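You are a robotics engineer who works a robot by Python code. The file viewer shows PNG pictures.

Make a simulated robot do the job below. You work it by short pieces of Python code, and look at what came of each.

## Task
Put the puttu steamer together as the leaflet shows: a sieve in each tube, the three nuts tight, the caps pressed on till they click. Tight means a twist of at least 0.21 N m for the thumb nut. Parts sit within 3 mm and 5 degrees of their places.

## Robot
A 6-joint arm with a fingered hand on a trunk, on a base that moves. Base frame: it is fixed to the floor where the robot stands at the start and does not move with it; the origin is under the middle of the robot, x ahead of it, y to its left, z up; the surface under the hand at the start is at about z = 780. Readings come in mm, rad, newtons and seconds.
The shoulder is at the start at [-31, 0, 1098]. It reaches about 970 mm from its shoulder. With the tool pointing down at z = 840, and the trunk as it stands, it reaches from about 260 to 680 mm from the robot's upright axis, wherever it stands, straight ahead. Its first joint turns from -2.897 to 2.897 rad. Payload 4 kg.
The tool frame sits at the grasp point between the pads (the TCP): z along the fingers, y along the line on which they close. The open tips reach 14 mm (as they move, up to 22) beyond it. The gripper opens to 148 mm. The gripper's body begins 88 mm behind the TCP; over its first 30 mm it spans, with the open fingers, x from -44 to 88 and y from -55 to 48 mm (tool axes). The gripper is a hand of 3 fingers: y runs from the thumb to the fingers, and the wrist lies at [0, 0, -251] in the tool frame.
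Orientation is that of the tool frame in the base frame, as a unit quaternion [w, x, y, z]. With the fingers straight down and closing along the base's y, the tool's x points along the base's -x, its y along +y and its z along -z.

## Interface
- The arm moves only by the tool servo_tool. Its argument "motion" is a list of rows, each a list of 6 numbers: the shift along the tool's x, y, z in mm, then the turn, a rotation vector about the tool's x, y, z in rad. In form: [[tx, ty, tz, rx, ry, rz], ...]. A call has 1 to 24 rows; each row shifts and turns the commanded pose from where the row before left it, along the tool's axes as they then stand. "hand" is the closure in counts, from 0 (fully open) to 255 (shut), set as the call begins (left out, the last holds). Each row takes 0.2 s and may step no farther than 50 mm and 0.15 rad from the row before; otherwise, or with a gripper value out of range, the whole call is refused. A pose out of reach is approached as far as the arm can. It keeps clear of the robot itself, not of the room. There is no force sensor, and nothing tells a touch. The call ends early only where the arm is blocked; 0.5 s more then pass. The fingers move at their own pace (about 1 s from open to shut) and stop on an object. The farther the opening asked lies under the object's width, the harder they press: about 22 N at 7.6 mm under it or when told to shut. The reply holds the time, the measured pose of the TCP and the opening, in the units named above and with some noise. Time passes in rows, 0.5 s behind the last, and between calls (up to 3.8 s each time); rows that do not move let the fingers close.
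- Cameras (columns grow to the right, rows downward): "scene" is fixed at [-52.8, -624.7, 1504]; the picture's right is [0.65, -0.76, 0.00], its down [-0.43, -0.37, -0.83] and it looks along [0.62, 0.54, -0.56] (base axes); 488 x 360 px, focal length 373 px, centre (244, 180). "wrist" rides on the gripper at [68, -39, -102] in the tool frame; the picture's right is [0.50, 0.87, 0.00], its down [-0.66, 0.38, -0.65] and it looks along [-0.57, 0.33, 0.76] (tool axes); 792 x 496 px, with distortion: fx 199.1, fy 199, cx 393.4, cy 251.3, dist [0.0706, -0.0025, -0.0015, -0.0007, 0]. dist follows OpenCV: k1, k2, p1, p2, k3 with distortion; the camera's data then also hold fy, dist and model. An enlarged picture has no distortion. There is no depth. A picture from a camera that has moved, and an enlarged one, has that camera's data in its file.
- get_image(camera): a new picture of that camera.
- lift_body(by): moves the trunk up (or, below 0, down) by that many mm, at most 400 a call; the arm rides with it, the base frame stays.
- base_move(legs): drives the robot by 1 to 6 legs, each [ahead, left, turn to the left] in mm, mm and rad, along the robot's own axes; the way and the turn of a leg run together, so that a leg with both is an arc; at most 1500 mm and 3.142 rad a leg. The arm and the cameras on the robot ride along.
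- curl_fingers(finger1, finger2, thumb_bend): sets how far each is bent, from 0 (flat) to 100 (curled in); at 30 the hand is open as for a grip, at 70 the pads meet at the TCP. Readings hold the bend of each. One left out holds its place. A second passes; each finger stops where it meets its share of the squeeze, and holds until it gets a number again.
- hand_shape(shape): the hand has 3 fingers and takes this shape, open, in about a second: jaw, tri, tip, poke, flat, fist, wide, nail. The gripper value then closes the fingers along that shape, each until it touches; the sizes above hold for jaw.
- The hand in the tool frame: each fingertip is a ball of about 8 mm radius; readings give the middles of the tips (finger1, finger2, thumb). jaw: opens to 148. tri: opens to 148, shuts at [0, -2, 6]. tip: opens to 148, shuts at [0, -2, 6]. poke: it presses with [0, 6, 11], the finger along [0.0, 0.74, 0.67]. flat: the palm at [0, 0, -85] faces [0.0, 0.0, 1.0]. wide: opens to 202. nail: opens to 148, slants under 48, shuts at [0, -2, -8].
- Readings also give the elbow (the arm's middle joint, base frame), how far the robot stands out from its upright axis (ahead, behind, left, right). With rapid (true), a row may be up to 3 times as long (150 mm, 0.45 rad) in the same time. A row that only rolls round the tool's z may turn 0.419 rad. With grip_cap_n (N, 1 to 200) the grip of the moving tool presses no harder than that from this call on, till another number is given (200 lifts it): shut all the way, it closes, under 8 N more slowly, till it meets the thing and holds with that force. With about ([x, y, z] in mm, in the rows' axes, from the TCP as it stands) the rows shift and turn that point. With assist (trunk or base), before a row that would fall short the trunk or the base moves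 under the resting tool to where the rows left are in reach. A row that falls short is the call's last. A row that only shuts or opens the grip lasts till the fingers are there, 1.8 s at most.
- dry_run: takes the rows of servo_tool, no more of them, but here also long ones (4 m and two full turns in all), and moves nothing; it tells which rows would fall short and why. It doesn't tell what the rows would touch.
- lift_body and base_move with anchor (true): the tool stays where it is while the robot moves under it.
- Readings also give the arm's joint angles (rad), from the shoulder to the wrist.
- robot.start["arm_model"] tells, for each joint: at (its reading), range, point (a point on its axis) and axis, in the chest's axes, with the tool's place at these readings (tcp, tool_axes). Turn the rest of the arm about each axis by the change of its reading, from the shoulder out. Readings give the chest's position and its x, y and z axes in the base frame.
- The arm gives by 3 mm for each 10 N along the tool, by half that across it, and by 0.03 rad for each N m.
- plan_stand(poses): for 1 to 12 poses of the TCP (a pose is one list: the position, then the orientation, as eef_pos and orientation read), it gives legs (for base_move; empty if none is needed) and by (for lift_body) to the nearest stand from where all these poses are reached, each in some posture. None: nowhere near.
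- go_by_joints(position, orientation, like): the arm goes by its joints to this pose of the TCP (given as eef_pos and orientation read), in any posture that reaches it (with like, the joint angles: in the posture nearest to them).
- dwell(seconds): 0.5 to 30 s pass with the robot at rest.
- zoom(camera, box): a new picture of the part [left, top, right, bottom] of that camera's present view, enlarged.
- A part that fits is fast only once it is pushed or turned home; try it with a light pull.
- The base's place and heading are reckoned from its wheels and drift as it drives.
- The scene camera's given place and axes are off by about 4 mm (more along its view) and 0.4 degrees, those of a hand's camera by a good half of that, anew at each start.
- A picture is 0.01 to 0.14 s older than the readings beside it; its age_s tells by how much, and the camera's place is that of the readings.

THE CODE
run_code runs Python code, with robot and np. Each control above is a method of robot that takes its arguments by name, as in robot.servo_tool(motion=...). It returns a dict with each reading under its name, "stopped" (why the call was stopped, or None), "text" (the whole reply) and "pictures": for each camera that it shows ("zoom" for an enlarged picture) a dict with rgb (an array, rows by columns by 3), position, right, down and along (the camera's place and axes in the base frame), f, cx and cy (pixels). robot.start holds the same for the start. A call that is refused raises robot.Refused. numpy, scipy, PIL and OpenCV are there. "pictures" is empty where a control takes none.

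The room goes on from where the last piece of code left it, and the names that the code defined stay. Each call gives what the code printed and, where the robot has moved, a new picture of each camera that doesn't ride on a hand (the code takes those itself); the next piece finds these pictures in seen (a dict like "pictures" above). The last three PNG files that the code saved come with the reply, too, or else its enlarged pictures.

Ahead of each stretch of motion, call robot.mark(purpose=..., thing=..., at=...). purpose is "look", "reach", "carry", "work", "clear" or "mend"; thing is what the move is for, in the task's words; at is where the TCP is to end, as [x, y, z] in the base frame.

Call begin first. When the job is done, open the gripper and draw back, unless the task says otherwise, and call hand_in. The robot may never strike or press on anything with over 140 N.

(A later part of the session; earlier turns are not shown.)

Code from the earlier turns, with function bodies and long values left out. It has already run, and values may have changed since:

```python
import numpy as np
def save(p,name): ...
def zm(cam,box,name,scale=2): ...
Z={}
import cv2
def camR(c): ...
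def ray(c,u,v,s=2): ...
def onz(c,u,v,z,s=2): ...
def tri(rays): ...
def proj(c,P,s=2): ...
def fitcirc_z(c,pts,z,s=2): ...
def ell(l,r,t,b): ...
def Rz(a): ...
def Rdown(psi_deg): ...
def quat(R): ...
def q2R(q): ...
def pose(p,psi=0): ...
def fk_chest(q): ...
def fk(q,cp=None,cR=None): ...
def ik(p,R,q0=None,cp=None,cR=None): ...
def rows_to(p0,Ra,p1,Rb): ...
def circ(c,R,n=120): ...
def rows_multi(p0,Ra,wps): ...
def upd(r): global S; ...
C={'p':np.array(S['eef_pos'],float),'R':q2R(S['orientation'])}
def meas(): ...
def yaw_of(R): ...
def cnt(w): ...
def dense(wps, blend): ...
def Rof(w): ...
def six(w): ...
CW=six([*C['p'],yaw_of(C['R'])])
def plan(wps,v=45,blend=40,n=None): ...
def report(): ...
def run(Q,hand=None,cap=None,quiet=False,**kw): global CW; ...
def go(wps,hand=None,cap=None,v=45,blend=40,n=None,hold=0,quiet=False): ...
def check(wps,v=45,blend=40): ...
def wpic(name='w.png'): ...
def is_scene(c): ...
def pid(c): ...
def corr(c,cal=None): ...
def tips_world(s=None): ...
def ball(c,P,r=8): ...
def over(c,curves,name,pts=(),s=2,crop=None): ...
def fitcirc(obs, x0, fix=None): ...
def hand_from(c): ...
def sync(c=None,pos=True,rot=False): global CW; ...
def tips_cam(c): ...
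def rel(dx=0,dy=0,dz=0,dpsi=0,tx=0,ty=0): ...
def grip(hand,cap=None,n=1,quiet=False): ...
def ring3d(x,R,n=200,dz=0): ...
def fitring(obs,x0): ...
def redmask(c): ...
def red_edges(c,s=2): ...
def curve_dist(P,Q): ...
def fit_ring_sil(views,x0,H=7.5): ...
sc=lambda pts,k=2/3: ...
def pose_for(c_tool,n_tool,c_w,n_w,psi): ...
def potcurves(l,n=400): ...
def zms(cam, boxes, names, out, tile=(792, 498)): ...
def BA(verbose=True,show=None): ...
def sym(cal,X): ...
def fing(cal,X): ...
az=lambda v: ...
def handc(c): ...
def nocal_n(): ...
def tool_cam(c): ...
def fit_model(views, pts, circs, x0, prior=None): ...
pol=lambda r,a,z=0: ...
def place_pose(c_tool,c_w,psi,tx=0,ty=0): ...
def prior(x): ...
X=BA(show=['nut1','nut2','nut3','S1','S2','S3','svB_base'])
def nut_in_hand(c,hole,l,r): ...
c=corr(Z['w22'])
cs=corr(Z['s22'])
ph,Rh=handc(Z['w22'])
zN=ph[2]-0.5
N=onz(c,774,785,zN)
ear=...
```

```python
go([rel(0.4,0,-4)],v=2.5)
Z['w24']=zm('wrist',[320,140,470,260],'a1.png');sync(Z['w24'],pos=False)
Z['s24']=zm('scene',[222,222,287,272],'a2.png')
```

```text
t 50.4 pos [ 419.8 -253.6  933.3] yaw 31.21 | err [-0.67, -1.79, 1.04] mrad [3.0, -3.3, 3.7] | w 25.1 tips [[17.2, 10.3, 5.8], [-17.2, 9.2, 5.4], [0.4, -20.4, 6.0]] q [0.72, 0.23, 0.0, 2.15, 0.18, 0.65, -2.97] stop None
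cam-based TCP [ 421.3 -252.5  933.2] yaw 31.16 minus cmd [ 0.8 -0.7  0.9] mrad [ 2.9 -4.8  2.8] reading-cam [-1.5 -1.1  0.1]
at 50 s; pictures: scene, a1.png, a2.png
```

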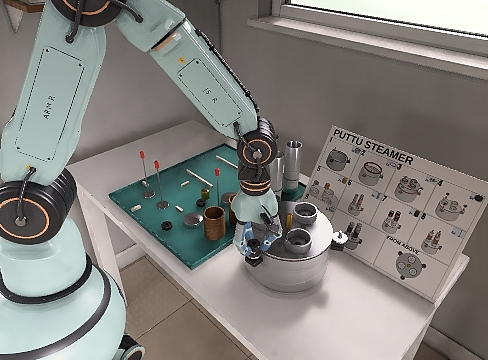

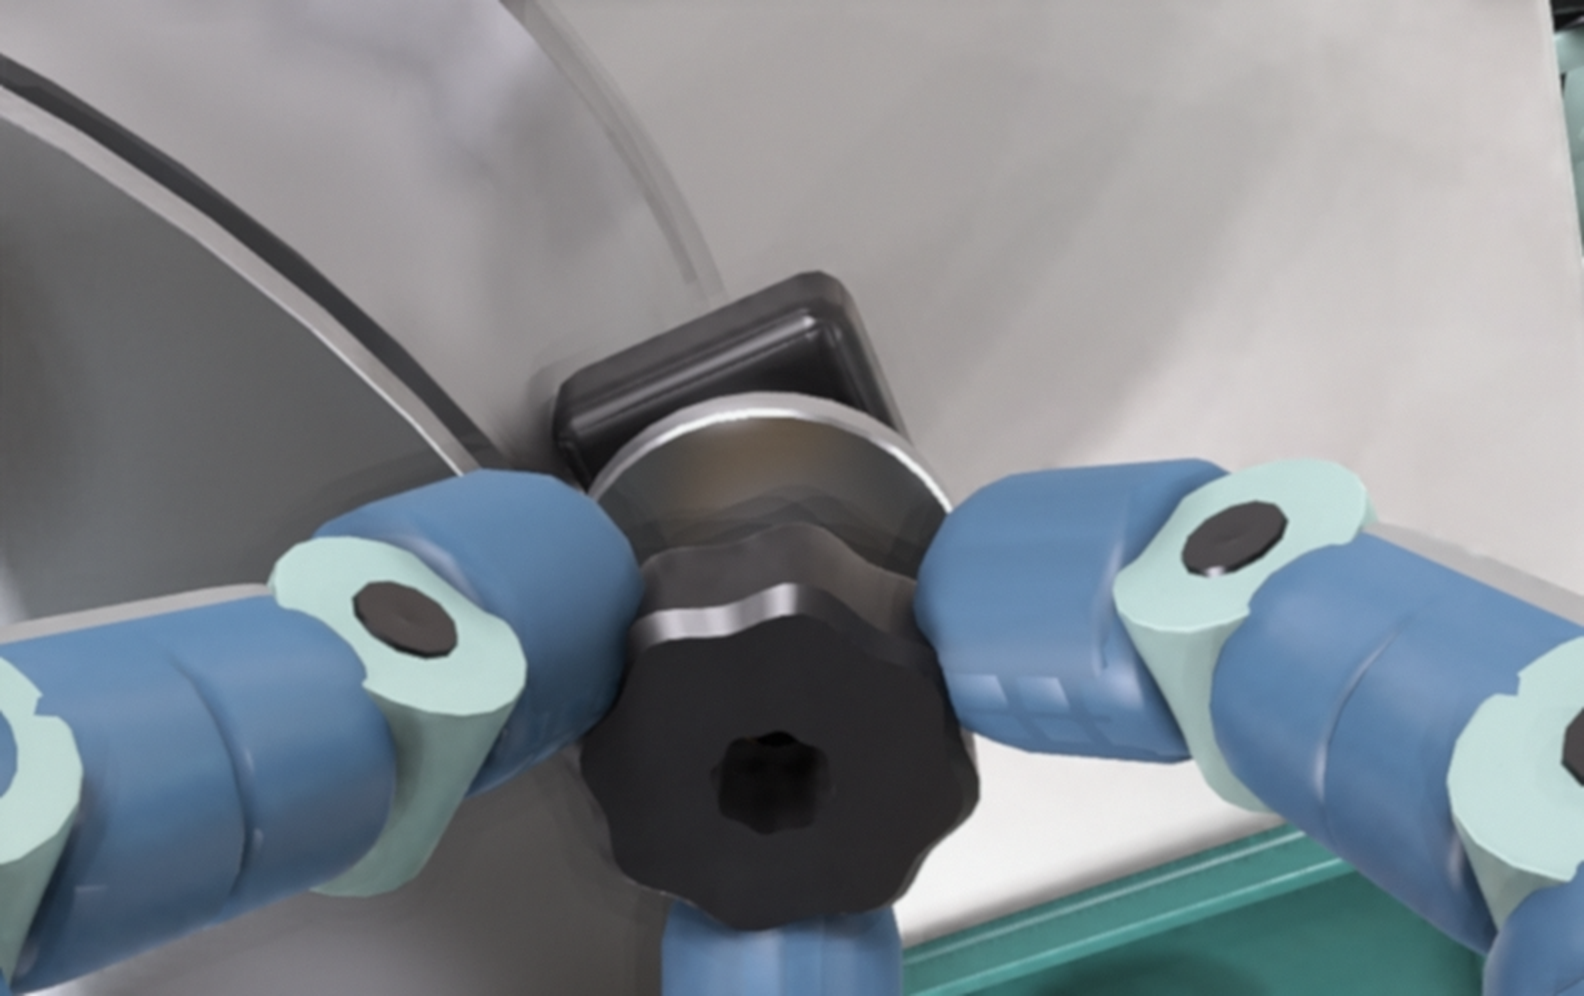

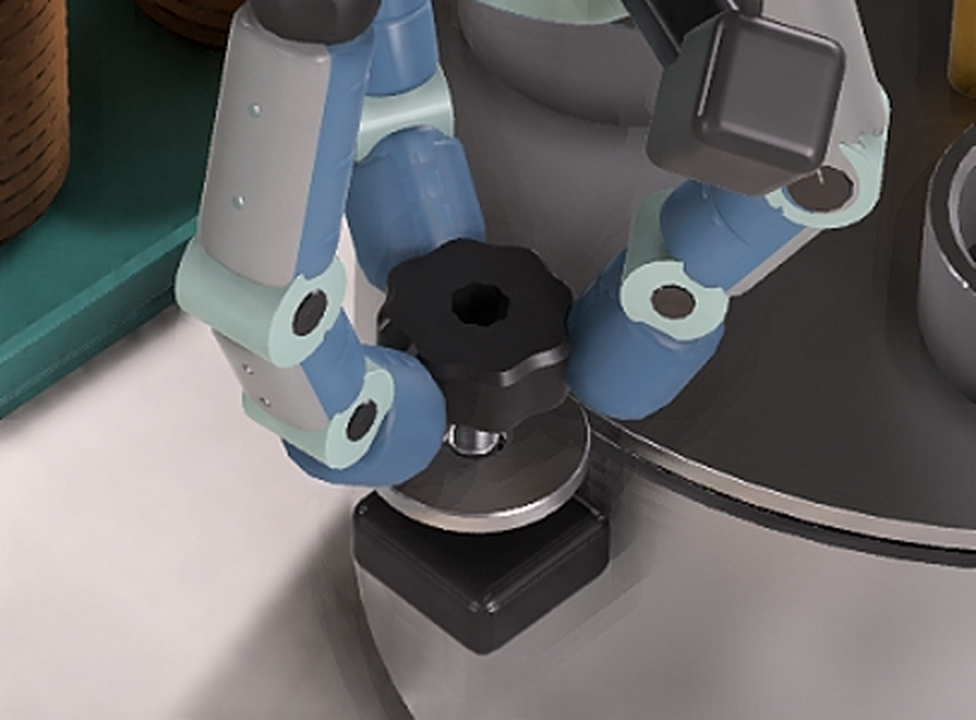

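```python
def gray(c): return cv2.cvtColor(np.asarray(c['rgb']).astype(np.uint8),cv2.COLOR_RGB2GRAY).astype(np.float32)
def shift(a,b,box,m=60):
    # shift (in scale-2 pixels) of the patch box (scale 2) of picture a, as found in picture b
    l,t,r,bt=[int(v/2) for v in box];A=gray(a);B=gray(b)
    L,T=max(l-m,0),max(t-m,0);R=cv2.matchTemplate(B[T:bt+m,L:r+m],A[t:bt,l:r],cv2.TM_CCOEFF_NORMED)
    _,mx,_,(x,y)=cv2.minMaxLoc(R)
    sub=lambda a,b,c:0 if a-2*b+c==0 else .5*(a-c)/(a-2*b+c)
    dx=sub(R[y,x-1],R[y,x],R[y,x+1]) if 0<x<R.shape[1]-1 else 0;dy=sub(R[y-1,x],R[y,x],R[y+1,x]) if 0<y<R.shape[0]-1 else 0
    return np.array([(x+dx+L-l)*2,(y+dy+T-t)*2]),round(mx,2)
print(shift(Z['s23'],Z['s24'],(390,225,565,350)))
go([rel(0,0,-4)],v=2.5)
Z['w25']=zm('wrist',[320,140,470,260],'a1.png');sync(Z['w25'],pos=False)
Z['s25']=zm('scene',[222,222,287,272],'a2.png')
print(shift(Z['s24'],Z['s25'],(390,245,565,370)))
```

```text
(array([ 2.2, 18.8], dtype=float32), 0.97)
t 51.2 pos [ 420.2 -252.   928.1] yaw 31.21 | err [-0.27, -0.19, -0.16] mrad [3.0, -3.3, 3.7] | w 25.3 tips [[17.2, 10.3, 5.8], [-17.2, 9.2, 5.4], [0.4, -20.4, 6.0]] q [0.72, 0.24, 0.0, 2.15, 0.18, 0.64, -2.97] stop None
cam-based TCP [ 419.1 -252.7  928. ] yaw 31.17 minus cmd [-1.3 -0.9 -0.3] mrad [ 3.9 -0.8  3. ] reading-cam [1.1 0.7 0.1]
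(array([-2.1, 20.5], dtype=float32), 0.98)
at 51 s; pictures: scene, a1.png, a2.png
```

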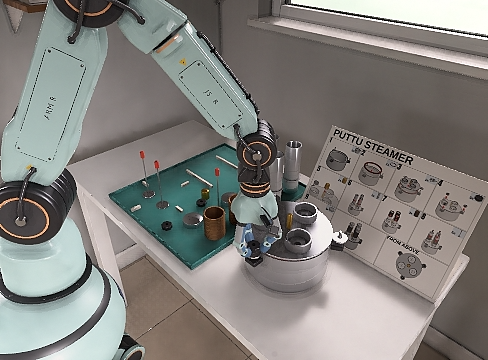

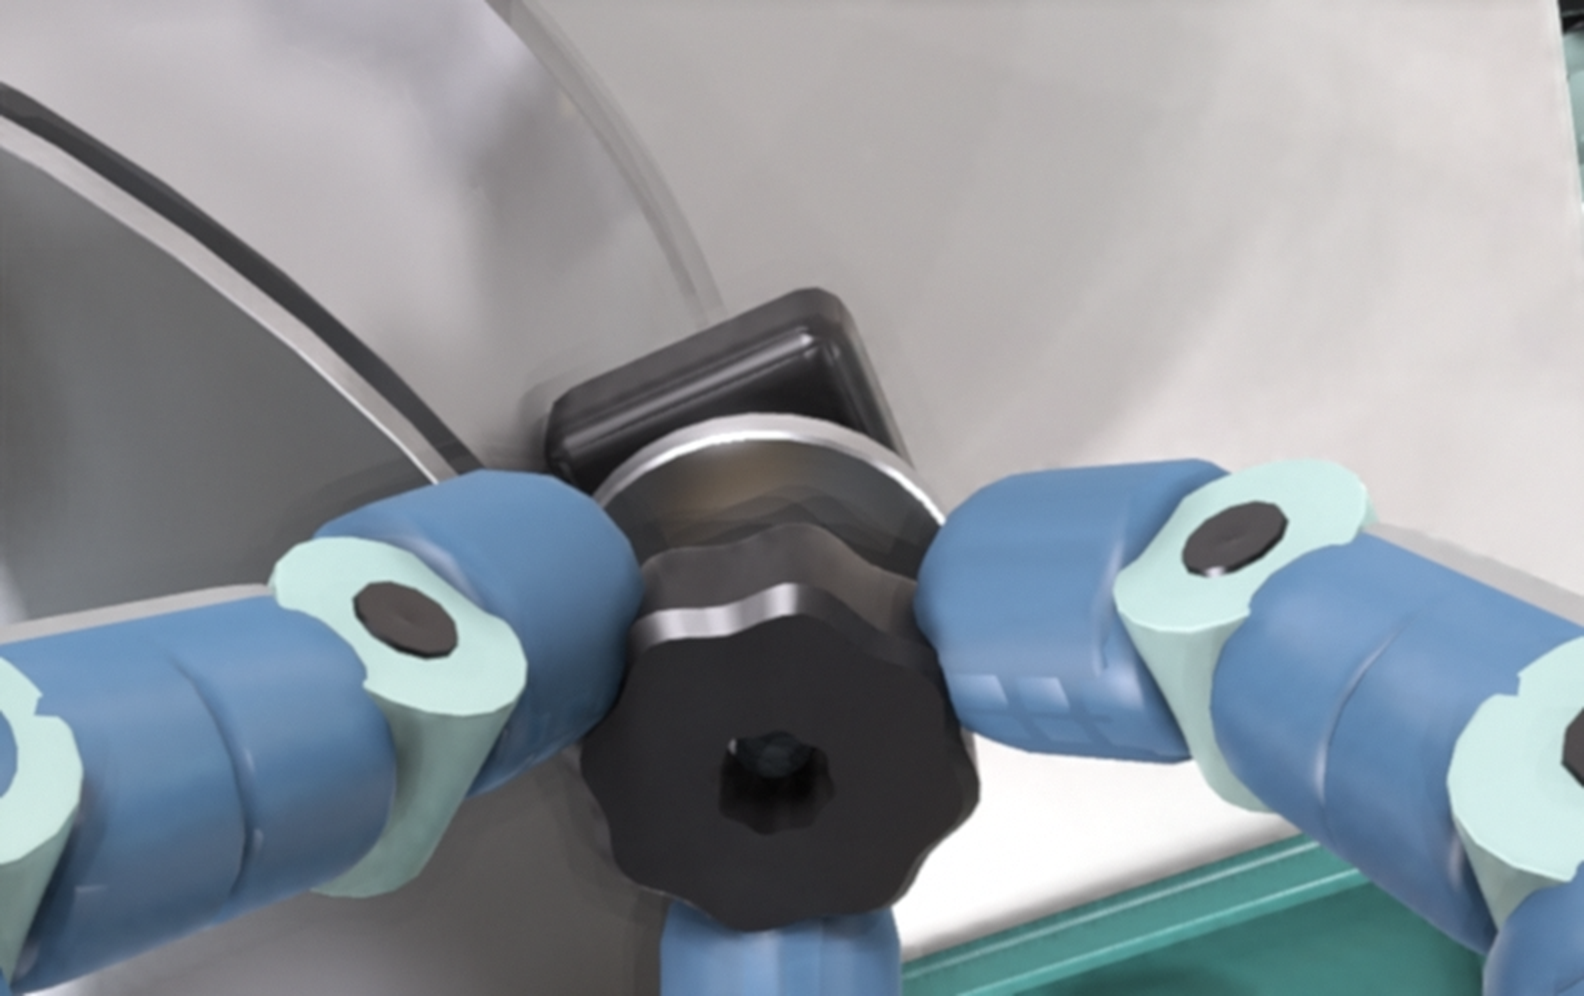

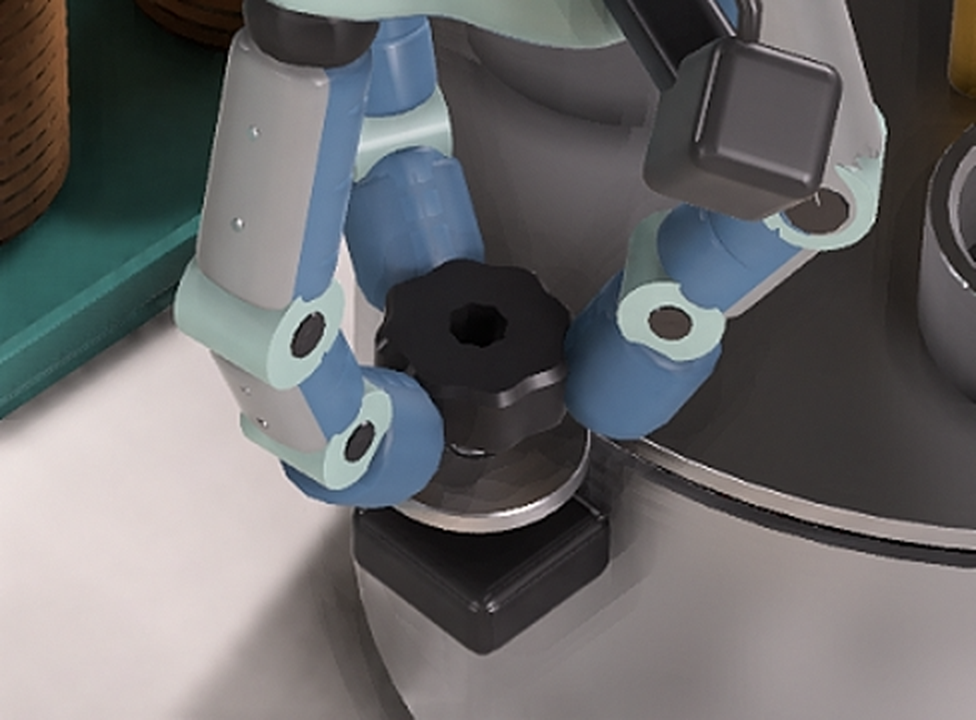

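```python
go([rel(0,0,-4)],v=2.5)
Z['w26']=zm('wrist',[320,140,470,260],'a1.png');sync(Z['w26'],pos=False)
Z['s26']=zm('scene',[222,222,287,272],'a2.png')
print(shift(Z['s25'],Z['s26'],(390,265,565,390)),shift(Z['w25'],Z['w26'],(540,280,900,460)),shift(Z['w24'],Z['w25'],(540,260,900,440)),shift(Z['w25'],Z['w26'],(620,570,940,920)))
```

```text
t 52.0 pos [ 419.8 -253.2  924.6] yaw 31.10 | err [-0.67, -1.39, 0.34] mrad [1.1, -3.9, 1.8] | w 26.0 tips [[17.2, 10.3, 5.8], [-17.2, 9.2, 5.4], [-0.3, -20.8, 6.1]] q [0.71, 0.24, 0.0, 2.15, 0.18, 0.63, -2.97] stop None
cam-based TCP [ 421.6 -252.8  927.4] yaw 31.26 minus cmd [ 1.1 -1.   3.1] mrad [-0.3 -3.2  4.6] reading-cam [-1.8 -0.4 -2.8]
(array([-2.8,  4.9], dtype=float32), 0.92) (array([2.8, 9.7], dtype=float32), 0.99) (array([-4. , 20.1], dtype=float32), 0.97) (array([-0.4, 11.1], dtype=float32), 0.97)
at 52 s; pictures: scene, a1.png, a2.png
```

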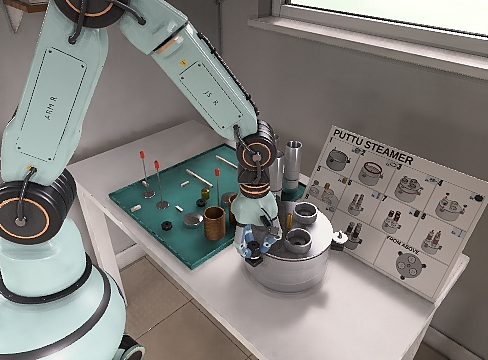

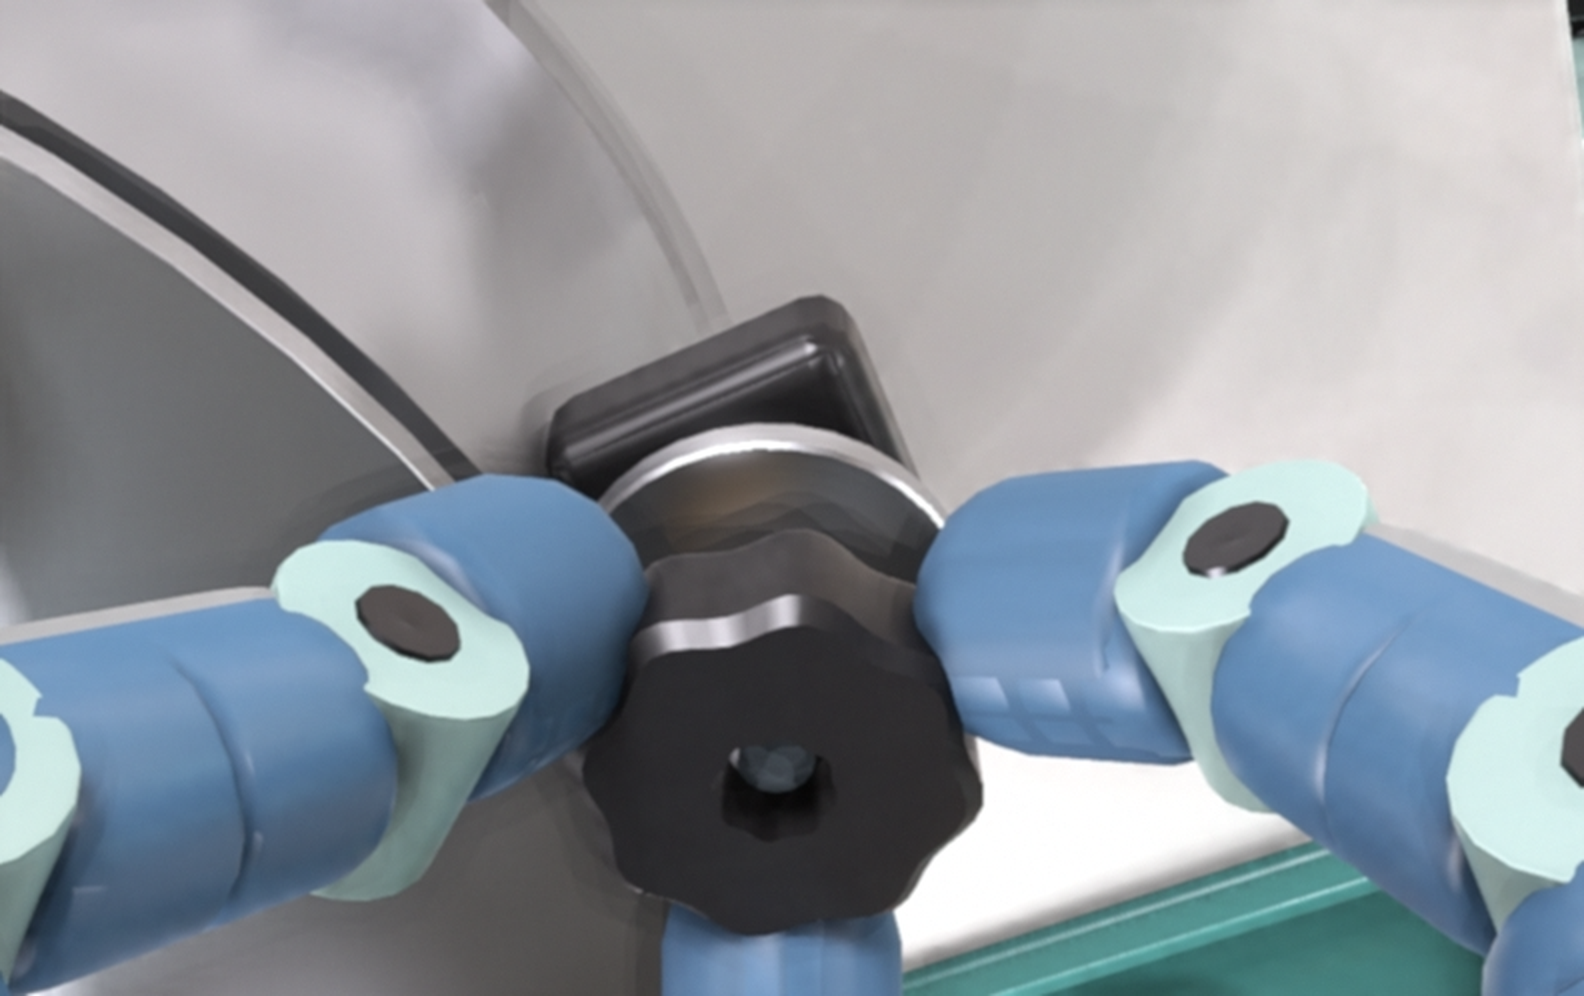

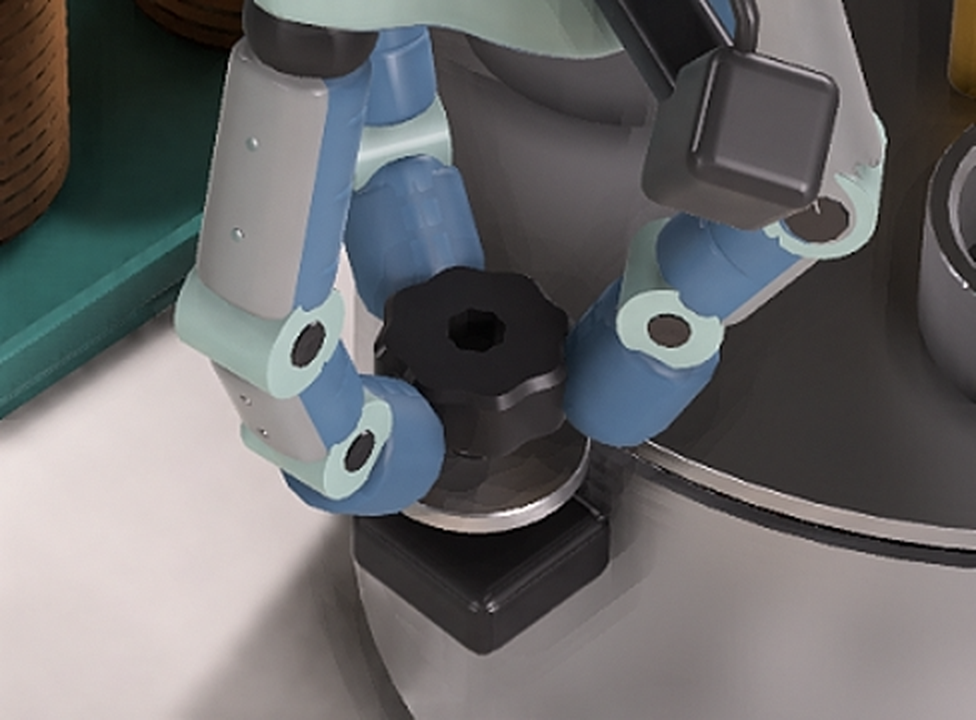

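```python
def roll(ang,step=0.40,hand=None,cap=None,pre=0,quiet=False):
    # pure roll about the tool's z; ang>0 is clockwise seen from above
    global CW
    n=int(np.ceil(abs(ang)/step));rows=[[0.]*6]*pre+[[0,0,0,0,0,float(ang/n)]]*n
    a=dict(motion=rows)
    if hand is not None:a['hand']=hand
    if cap is not None:a['grip_cap_n']=cap
    r=upd(robot.servo_tool(**a));CW=CW.copy();CW[3]-=np.degrees(ang);C['R']=Rof(CW)
    if r['stopped']: print('STOPPED',r['text'])
    if not quiet: report()
    return r
robot.mark(purpose='work',thing='thumb nut',at=[421,-253.5,925])
r=roll(5.85,step=0.35)
print([l for l in r['text'].split('\n') if 'allow' in l])
Z['w27']=zm('wrist',[320,140,470,260],'a1.png');sync(Z['w27'],pos=False)
Z['s27']=zm('scene',[222,222,287,272],'a2.png')
```

```text
t 55.9 pos [ 418.8 -253.   924.6] yaw 55.69 | err [-1.67, -1.19, 0.34] mrad [0.9, -1.8, -2.2] | w 26.0 tips [[17.2, 10.3, 5.8], [-17.2, 9.2, 5.4], [0.4, -20.6, 3.4]] q [0.71, 0.25, 0.0, 2.16, 0.17, 0.63, 2.89] stop None
["joints allow a turn about the tool's z of: [0.0, -5.76]"]
cam-based TCP [ 419.3 -253.4  925.1] yaw 55.67 minus cmd [-1.2 -1.6  0.8] mrad [-1.5 -0.  -2.5] reading-cam [-0.5  0.4 -0.5]
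at 56 s; pictures: scene, a1.png, a2.png
```

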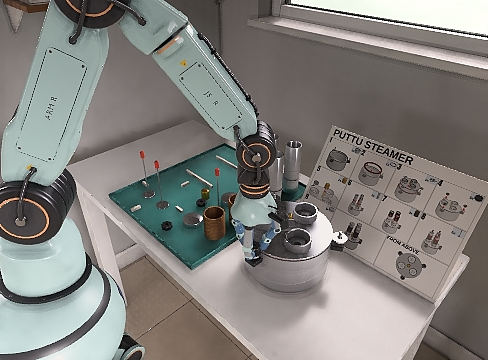

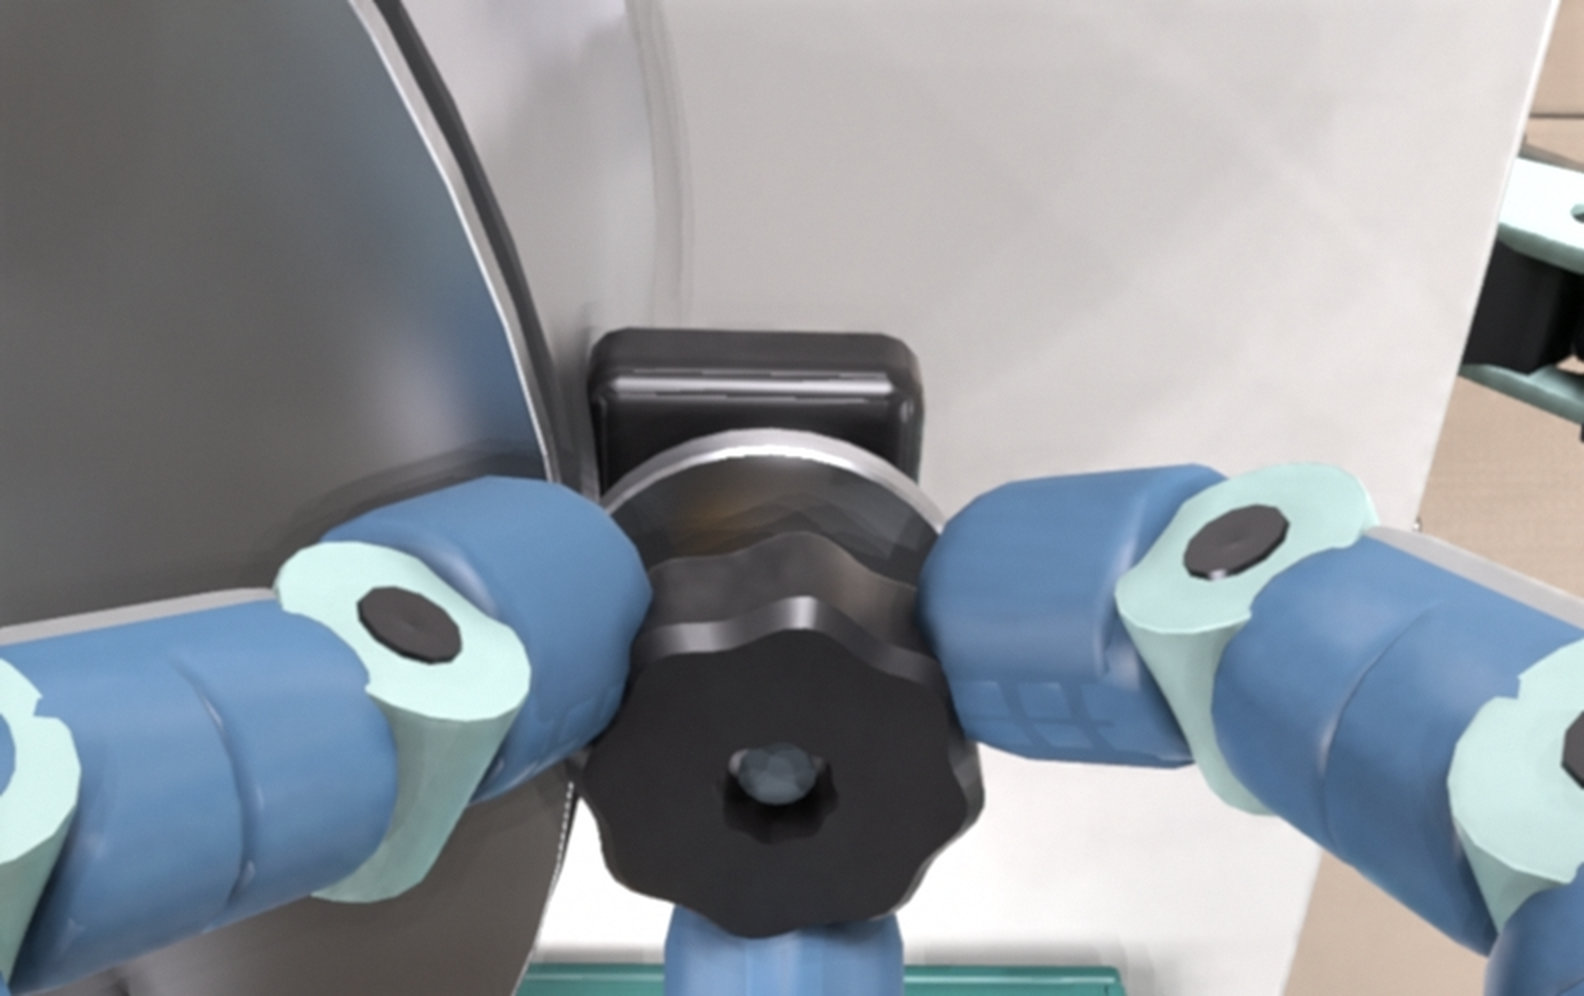

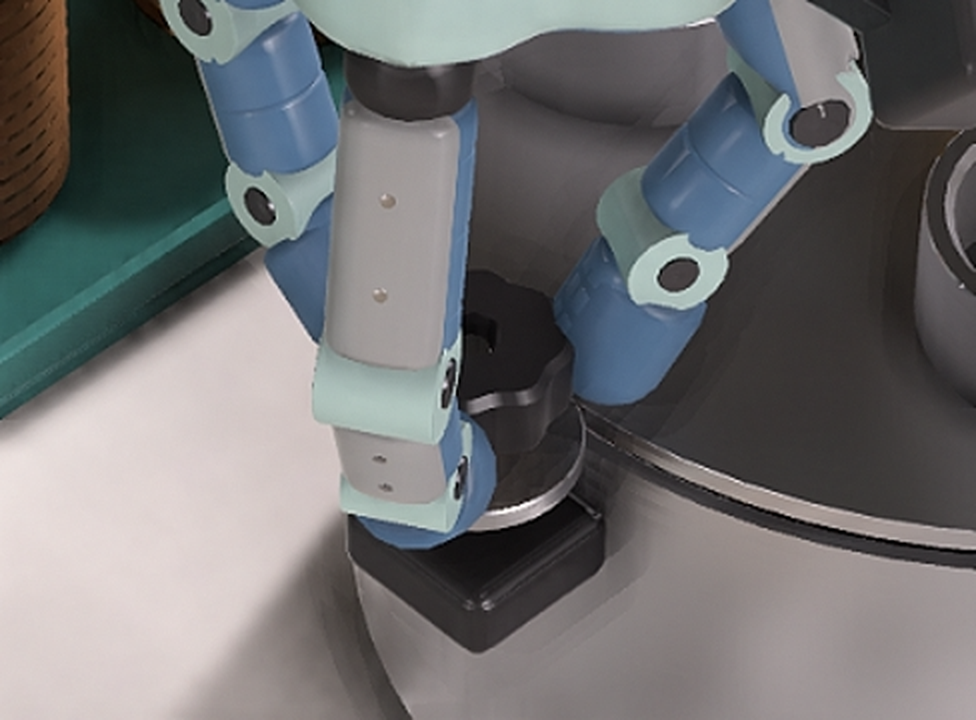

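```python
r=roll(-5.8,step=0.415,hand=cnt(44),pre=1)
Z['w28']=zm('wrist',[320,140,470,260],'a1.png');sync(Z['w28'],pos=False)
Z['s28']=zm('scene',[222,222,287,272],'a2.png')
tc=tool_cam(Z['w28']);print(proj(tc,[[0,0,0],[0,0,1],[0,0,2],[1,0,0]]))
```

```text
t 60.0 pos [ 420.1 -253.8  924.5] yaw 28.13 | err [-0.37, -1.99, 0.24] mrad [0.5, -1.9, -0.1] | w 45.0 tips [[27.4, 16.1, 5.5], [-25.5, 15.3, 4.5], [0.4, -29.5, 6.6]] q [0.71, 0.25, 0.0, 2.16, 0.18, 0.62, -2.92] stop None
cam-based TCP [ 420.7 -252.9  924. ] yaw 28.22 minus cmd [ 0.2 -1.1 -0.3] mrad [-0.7 -2.6  1.5] reading-cam [-0.6 -0.9  0.5]
[[788.9 790.5]
 [788.8 782.6]
 [788.7 774.8]
 [795.6 781.1]]
at 60 s; pictures: scene, a1.png, a2.png
```

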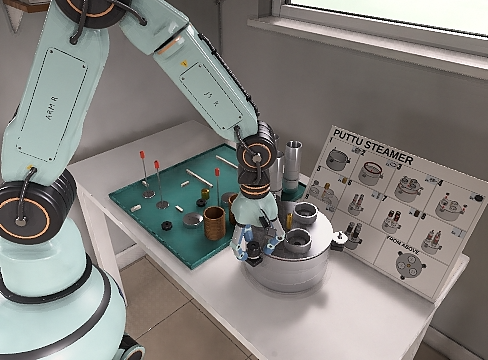

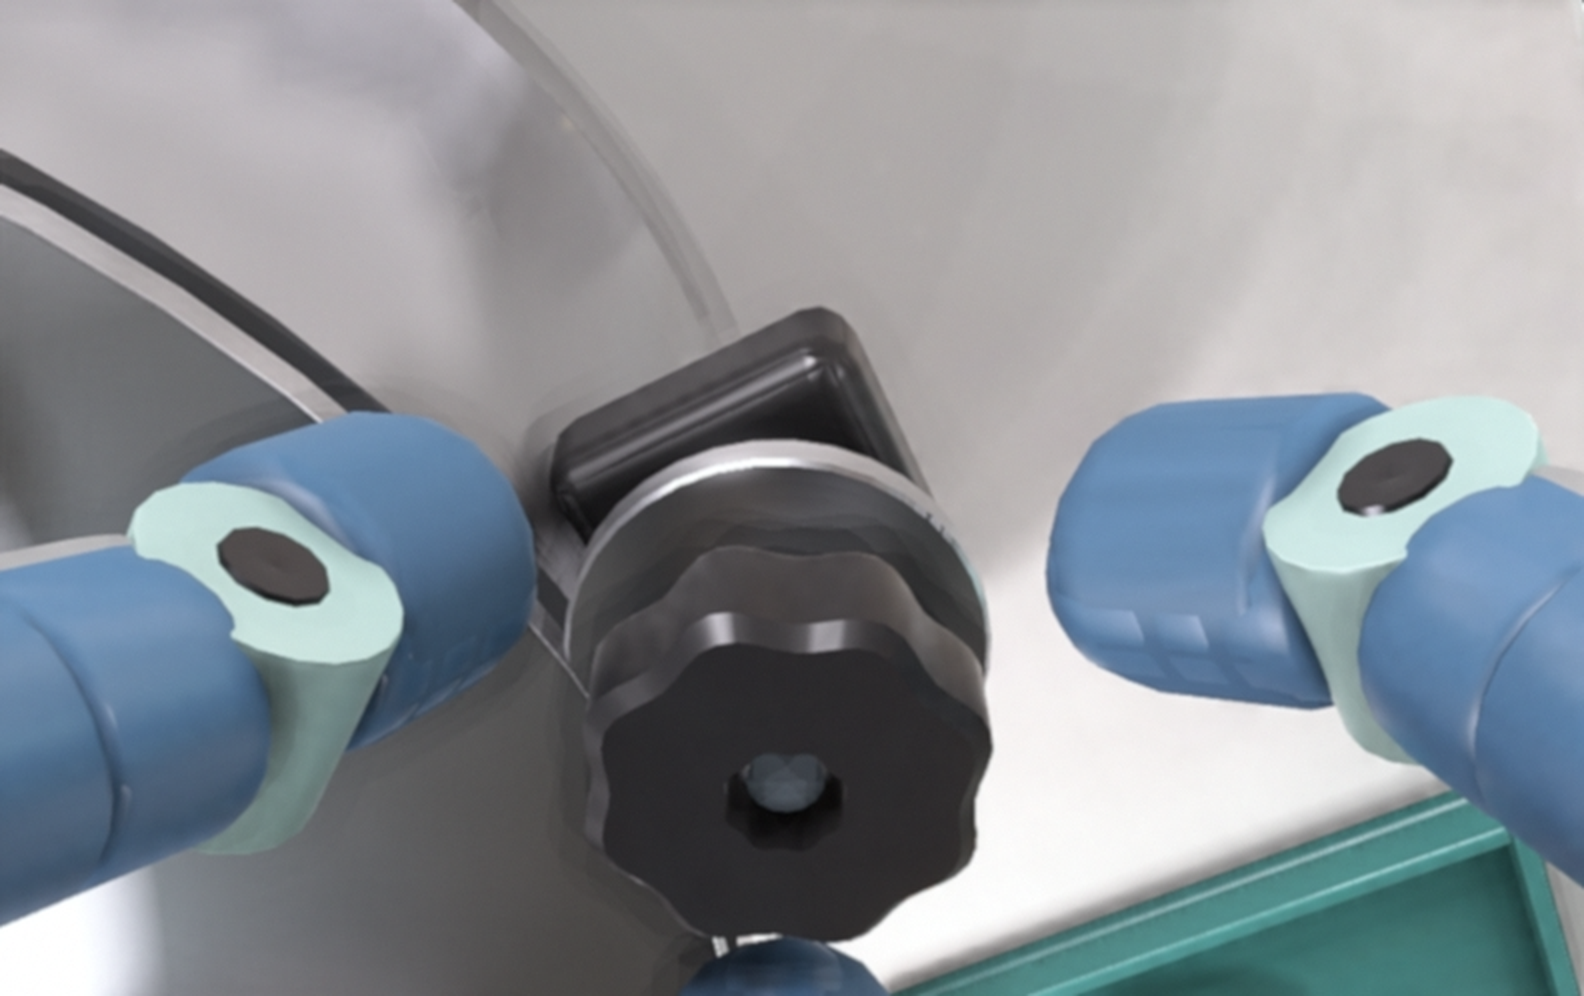

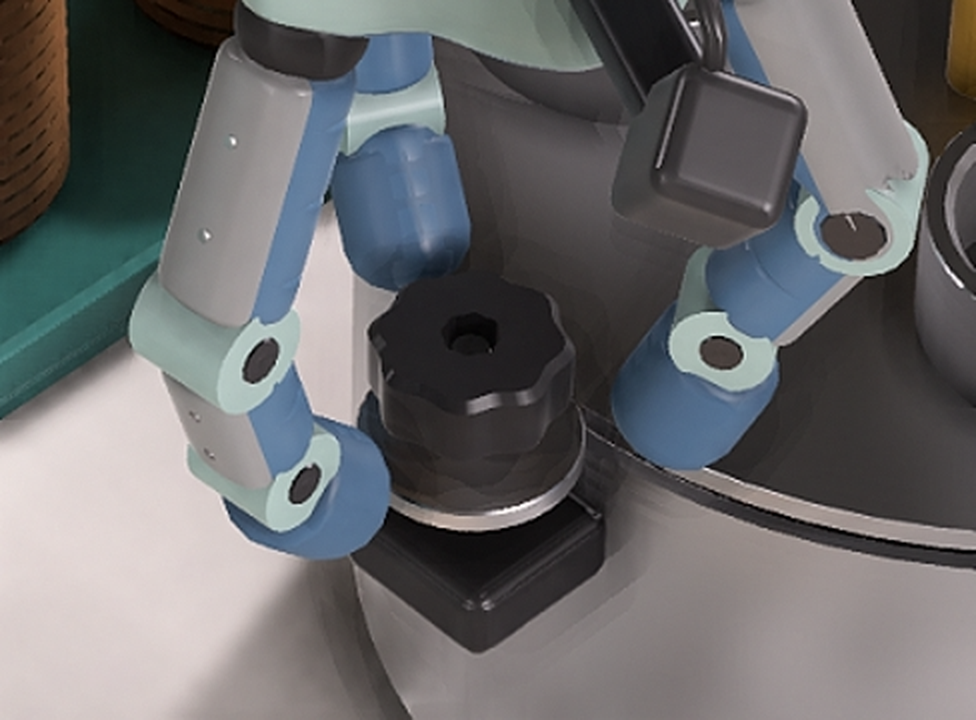

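```python
grip(255)
Z['w29a']=zm('wrist',[340,190,450,265],'a3.png')
r=roll(5.8,step=0.35)
Z['w29']=zm('wrist',[340,190,450,265],'a1.png');sync(Z['w29'],pos=False)
Z['s29']=zm('scene',[232,200,352,290],'a2.png')
```

```text
t 61.5 pos [ 421.2 -253.2  924.4] yaw 27.91 | err [0.73, -1.39, 0.14] mrad [2.4, -1.5, -4.0] | w 26.6 tips [[17.7, 8.7, 6.4], [-17.3, 10.2, 6.0], [-0.4, -21.0, 4.6]] q [0.71, 0.25, 0.0, 2.15, 0.18, 0.63, -2.91] stop None
t 66.1 pos [ 419.9 -252.8  923.3] yaw 55.79 | err [-0.57, -0.99, -0.96] mrad [2.7, -0.8, -0.4] | w 26.5 tips [[17.3, 10.0, 5.9], [-18.8, 9.1, 5.6], [-0.2, -20.2, 5.0]] q [0.71, 0.25, 0.0, 2.16, 0.18, 0.63, 2.89] stop None
cam-based TCP [ 420.4 -252.9  923. ] yaw 55.87 minus cmd [-0.1 -1.1 -1.3] mrad [2.6 1.2 0.9] reading-cam [-0.5  0.1  0.3]
at 66 s; pictures: scene, a3.png, a1.png, a2.png
```

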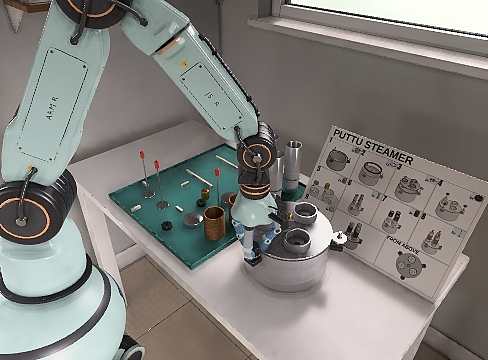

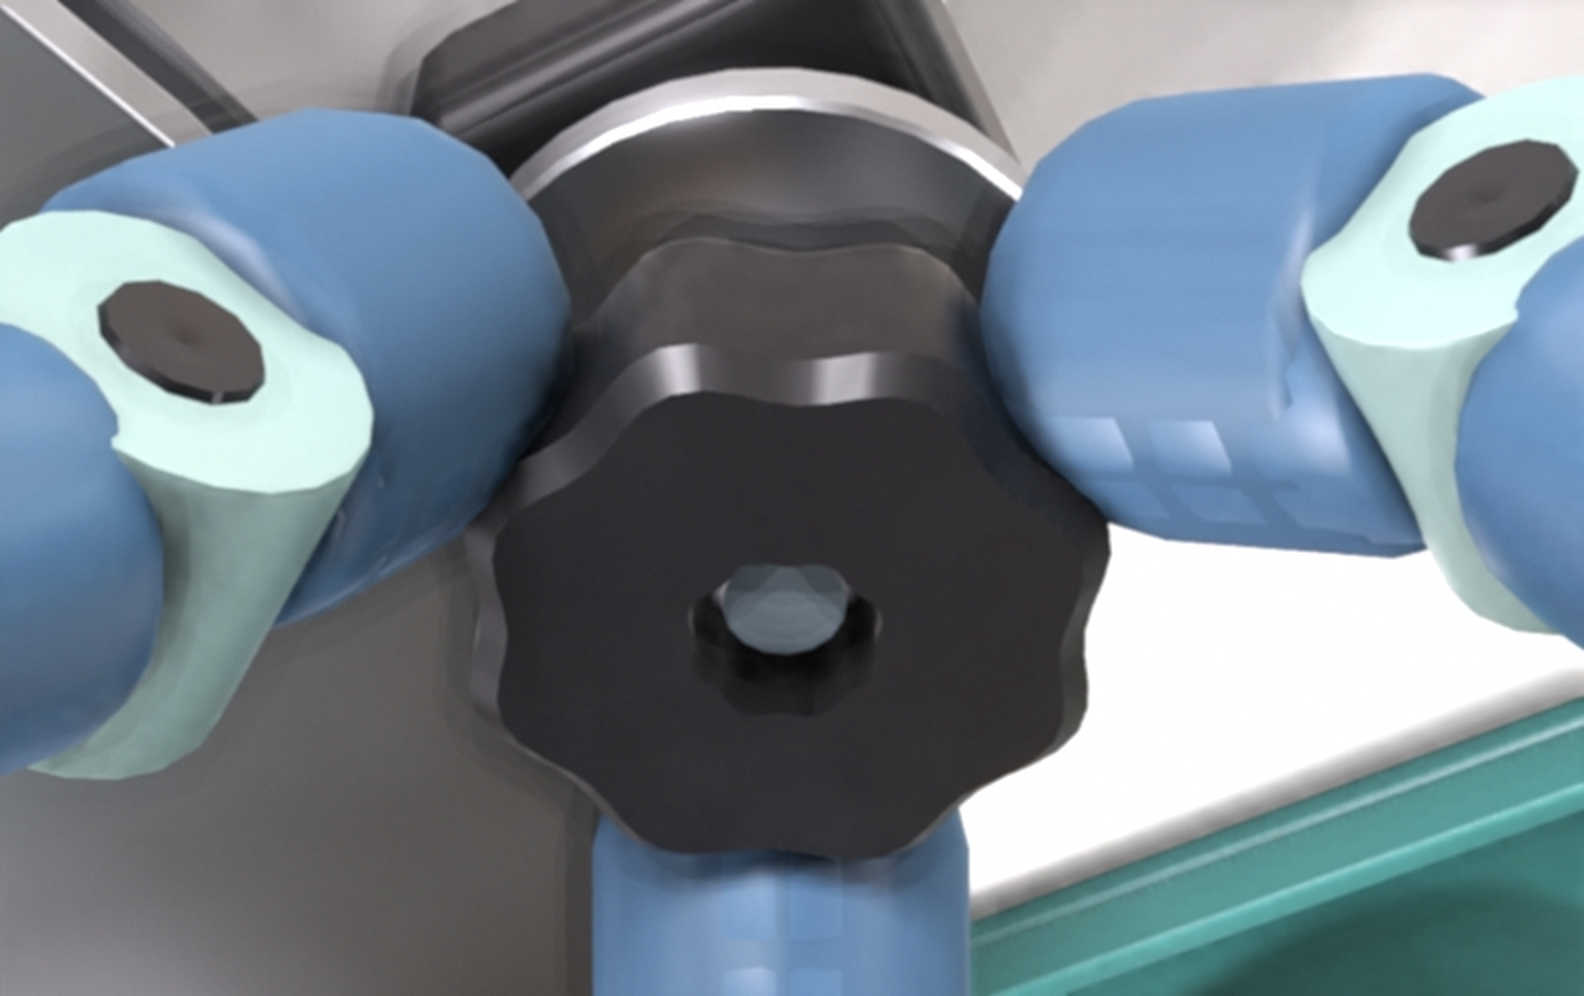

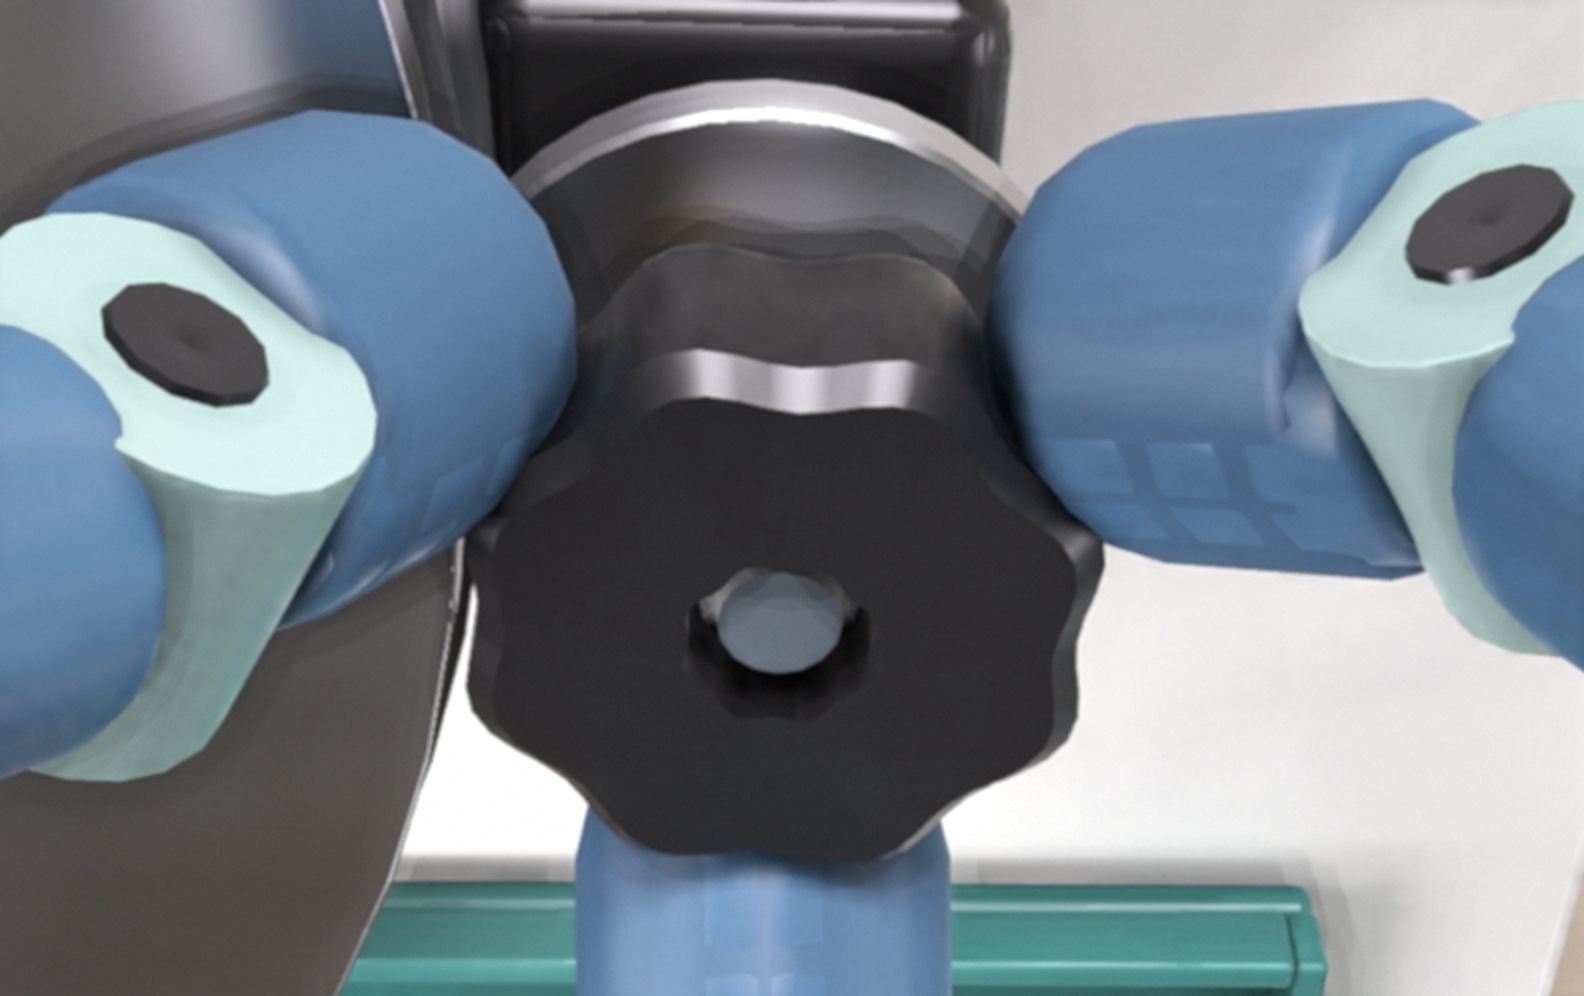

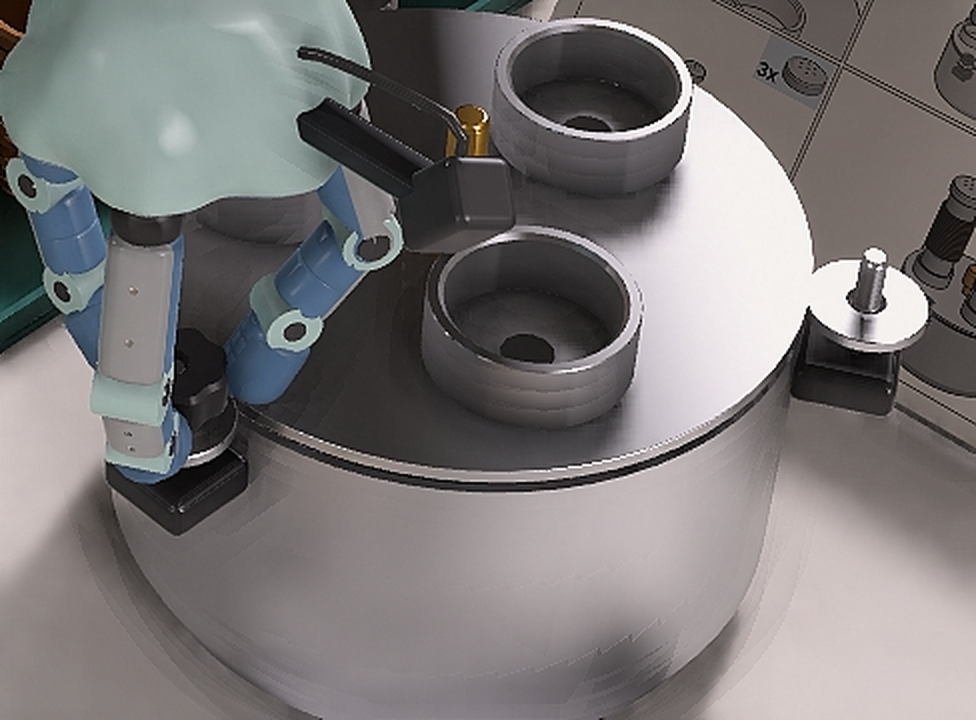

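```python
sl1=fitcirc([(Z['nuts'],[(642,213),(903,213),(772,136),(772,303),(680,158),(865,158),(680,272),(865,272)]),(Z['w_nut'],[(295,610),(380,552),(560,695),(585,770),(520,836),(400,780),(480,598)]),(Z['w14a'],[(1030,185),(965,100),(1200,130),(990,5)])],[495,-52,862,30]);print('sleeve1',sl1)
x=sl1[0]
for nm,ob in (('scene',[(Z['nuts'],[(780,545),(700,525),(860,525)])]),('w',[(Z['w_nut'],[(755,690),(700,570),(620,510)])])):
    print(nm,fitcirc(ob,[x[0],x[1],786,x[3]],fix={0:x[0],1:x[1],3:x[3]}))
print('cap1 bottom',fitcirc([(Z['n_s'],[(610,308),(520,290),(700,290),(470,255)])],[491,30.7,786,29],fix={0:X['cap1'][0],1:X['cap1'][1]}))
print('cap1 rim',fitcirc([(Z['n_s'],[(451,165),(780,150),(610,36),(610,245)]),(Z['w1_nut'],[(821,290),(1088,380),(910,181),(990,516)])],[491,30.7,800,29]))
print(X['cap1'])
```

```text
sleeve1 (array([500.6, -50.5, 860.4,  29.1]), array([ 0.6,  0.5, -0.1,  2. ,  1.5, -0.2, -0.8,  0.7, -0.7, -0.5, -1.8, -0.4,  0.3, -2.7, -0.9, -0.1, -0.8,  1.9,  1.3]))
scene (array([500.6, -50.5, 786.1,  29.1]), array([-0. , -0.2,  0.2]))
w (array([500.6, -50.5, 786.1,  29.1]), array([-0.1, -0.3,  0.7]))
cap1 bottom (array([491.3,  30.7, 785.9,  29.2]), array([-0.1, -0.6,  0.5,  0.1]))
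cap1 rim (array([491.7,  30.9, 800.7,  29.6]), array([ 0. ,  1. ,  0.4, -0.2, -0.3,  0.4, -0.3, -1.1]))
[491.3  30.7 806. ]
at 66 s; pictures: none, as the robot has not moved
```

```python
roll(-5.8,step=0.415,hand=cnt(44),pre=1)
Z['w30']=zm('wrist',[340,190,450,265],'a3.png')
grip(255)
Z['w30a']=zm('wrist',[340,190,450,265],'a3.png')
Z['s30a']=zm('scene',[232,200,352,290],'a2.png')
r=roll(5.8,step=0.35)
Z['w31']=zm('wrist',[340,190,450,265],'a1.png');sync(Z['w31'],pos=False)
Z['s31']=zm('scene',[232,200,352,290],'a2.png')
print('pot shift',shift(Z['s29'],Z['s31'],(790,240,935,420)),shift(Z['s30a'],Z['s31'],(790,240,935,420)))
```

```text
t 71.0 pos [ 420.  -254.   924.3] yaw 28.24 | err [-0.47, -2.19, 0.04] mrad [2.4, -1.5, 1.8] | w 44.3 tips [[25.8, 15.8, 5.7], [-26.0, 15.1, 5.6], [-0.3, -30.2, 5.9]] q [0.71, 0.25, 0.0, 2.16, 0.18, 0.63, -2.92] stop None
t 72.5 pos [ 420.5 -254.2  924.3] yaw 28.13 | err [0.03, -2.39, 0.04] mrad [2.4, -1.5, -0.1] | w 26.5 tips [[16.8, 10.0, 4.5], [-19.3, 10.6, 5.5], [-0.1, -19.4, 5.0]] q [0.71, 0.25, 0.0, 2.16, 0.18, 0.63, -2.92] stop None
t 76.3 pos [ 421.2 -254.3  921.5] yaw 55.69 | err [0.73, -2.49, -2.76] mrad [-1.8, -0.9, -2.2] | w 26.7 tips [[18.3, 8.5, 4.9], [-17.9, 9.7, 5.8], [-0.1, -19.4, 5.0]] q [0.71, 0.25, 0.0, 2.16, 0.17, 0.62, 2.89] stop None
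cam-based TCP [ 422.2 -255.3  921.7] yaw 55.64 minus cmd [ 1.7 -3.5 -2.6] mrad [-3.8 -0.3 -3.1] reading-cam [-1.   1.  -0.2]
pot shift (array([ 2.8, -1.6], dtype=float32), 0.95) (array([ 2.9, -1.6], dtype=float32), 0.95)
at 76 s; pictures: scene, a3.png, a1.png, a2.png
```

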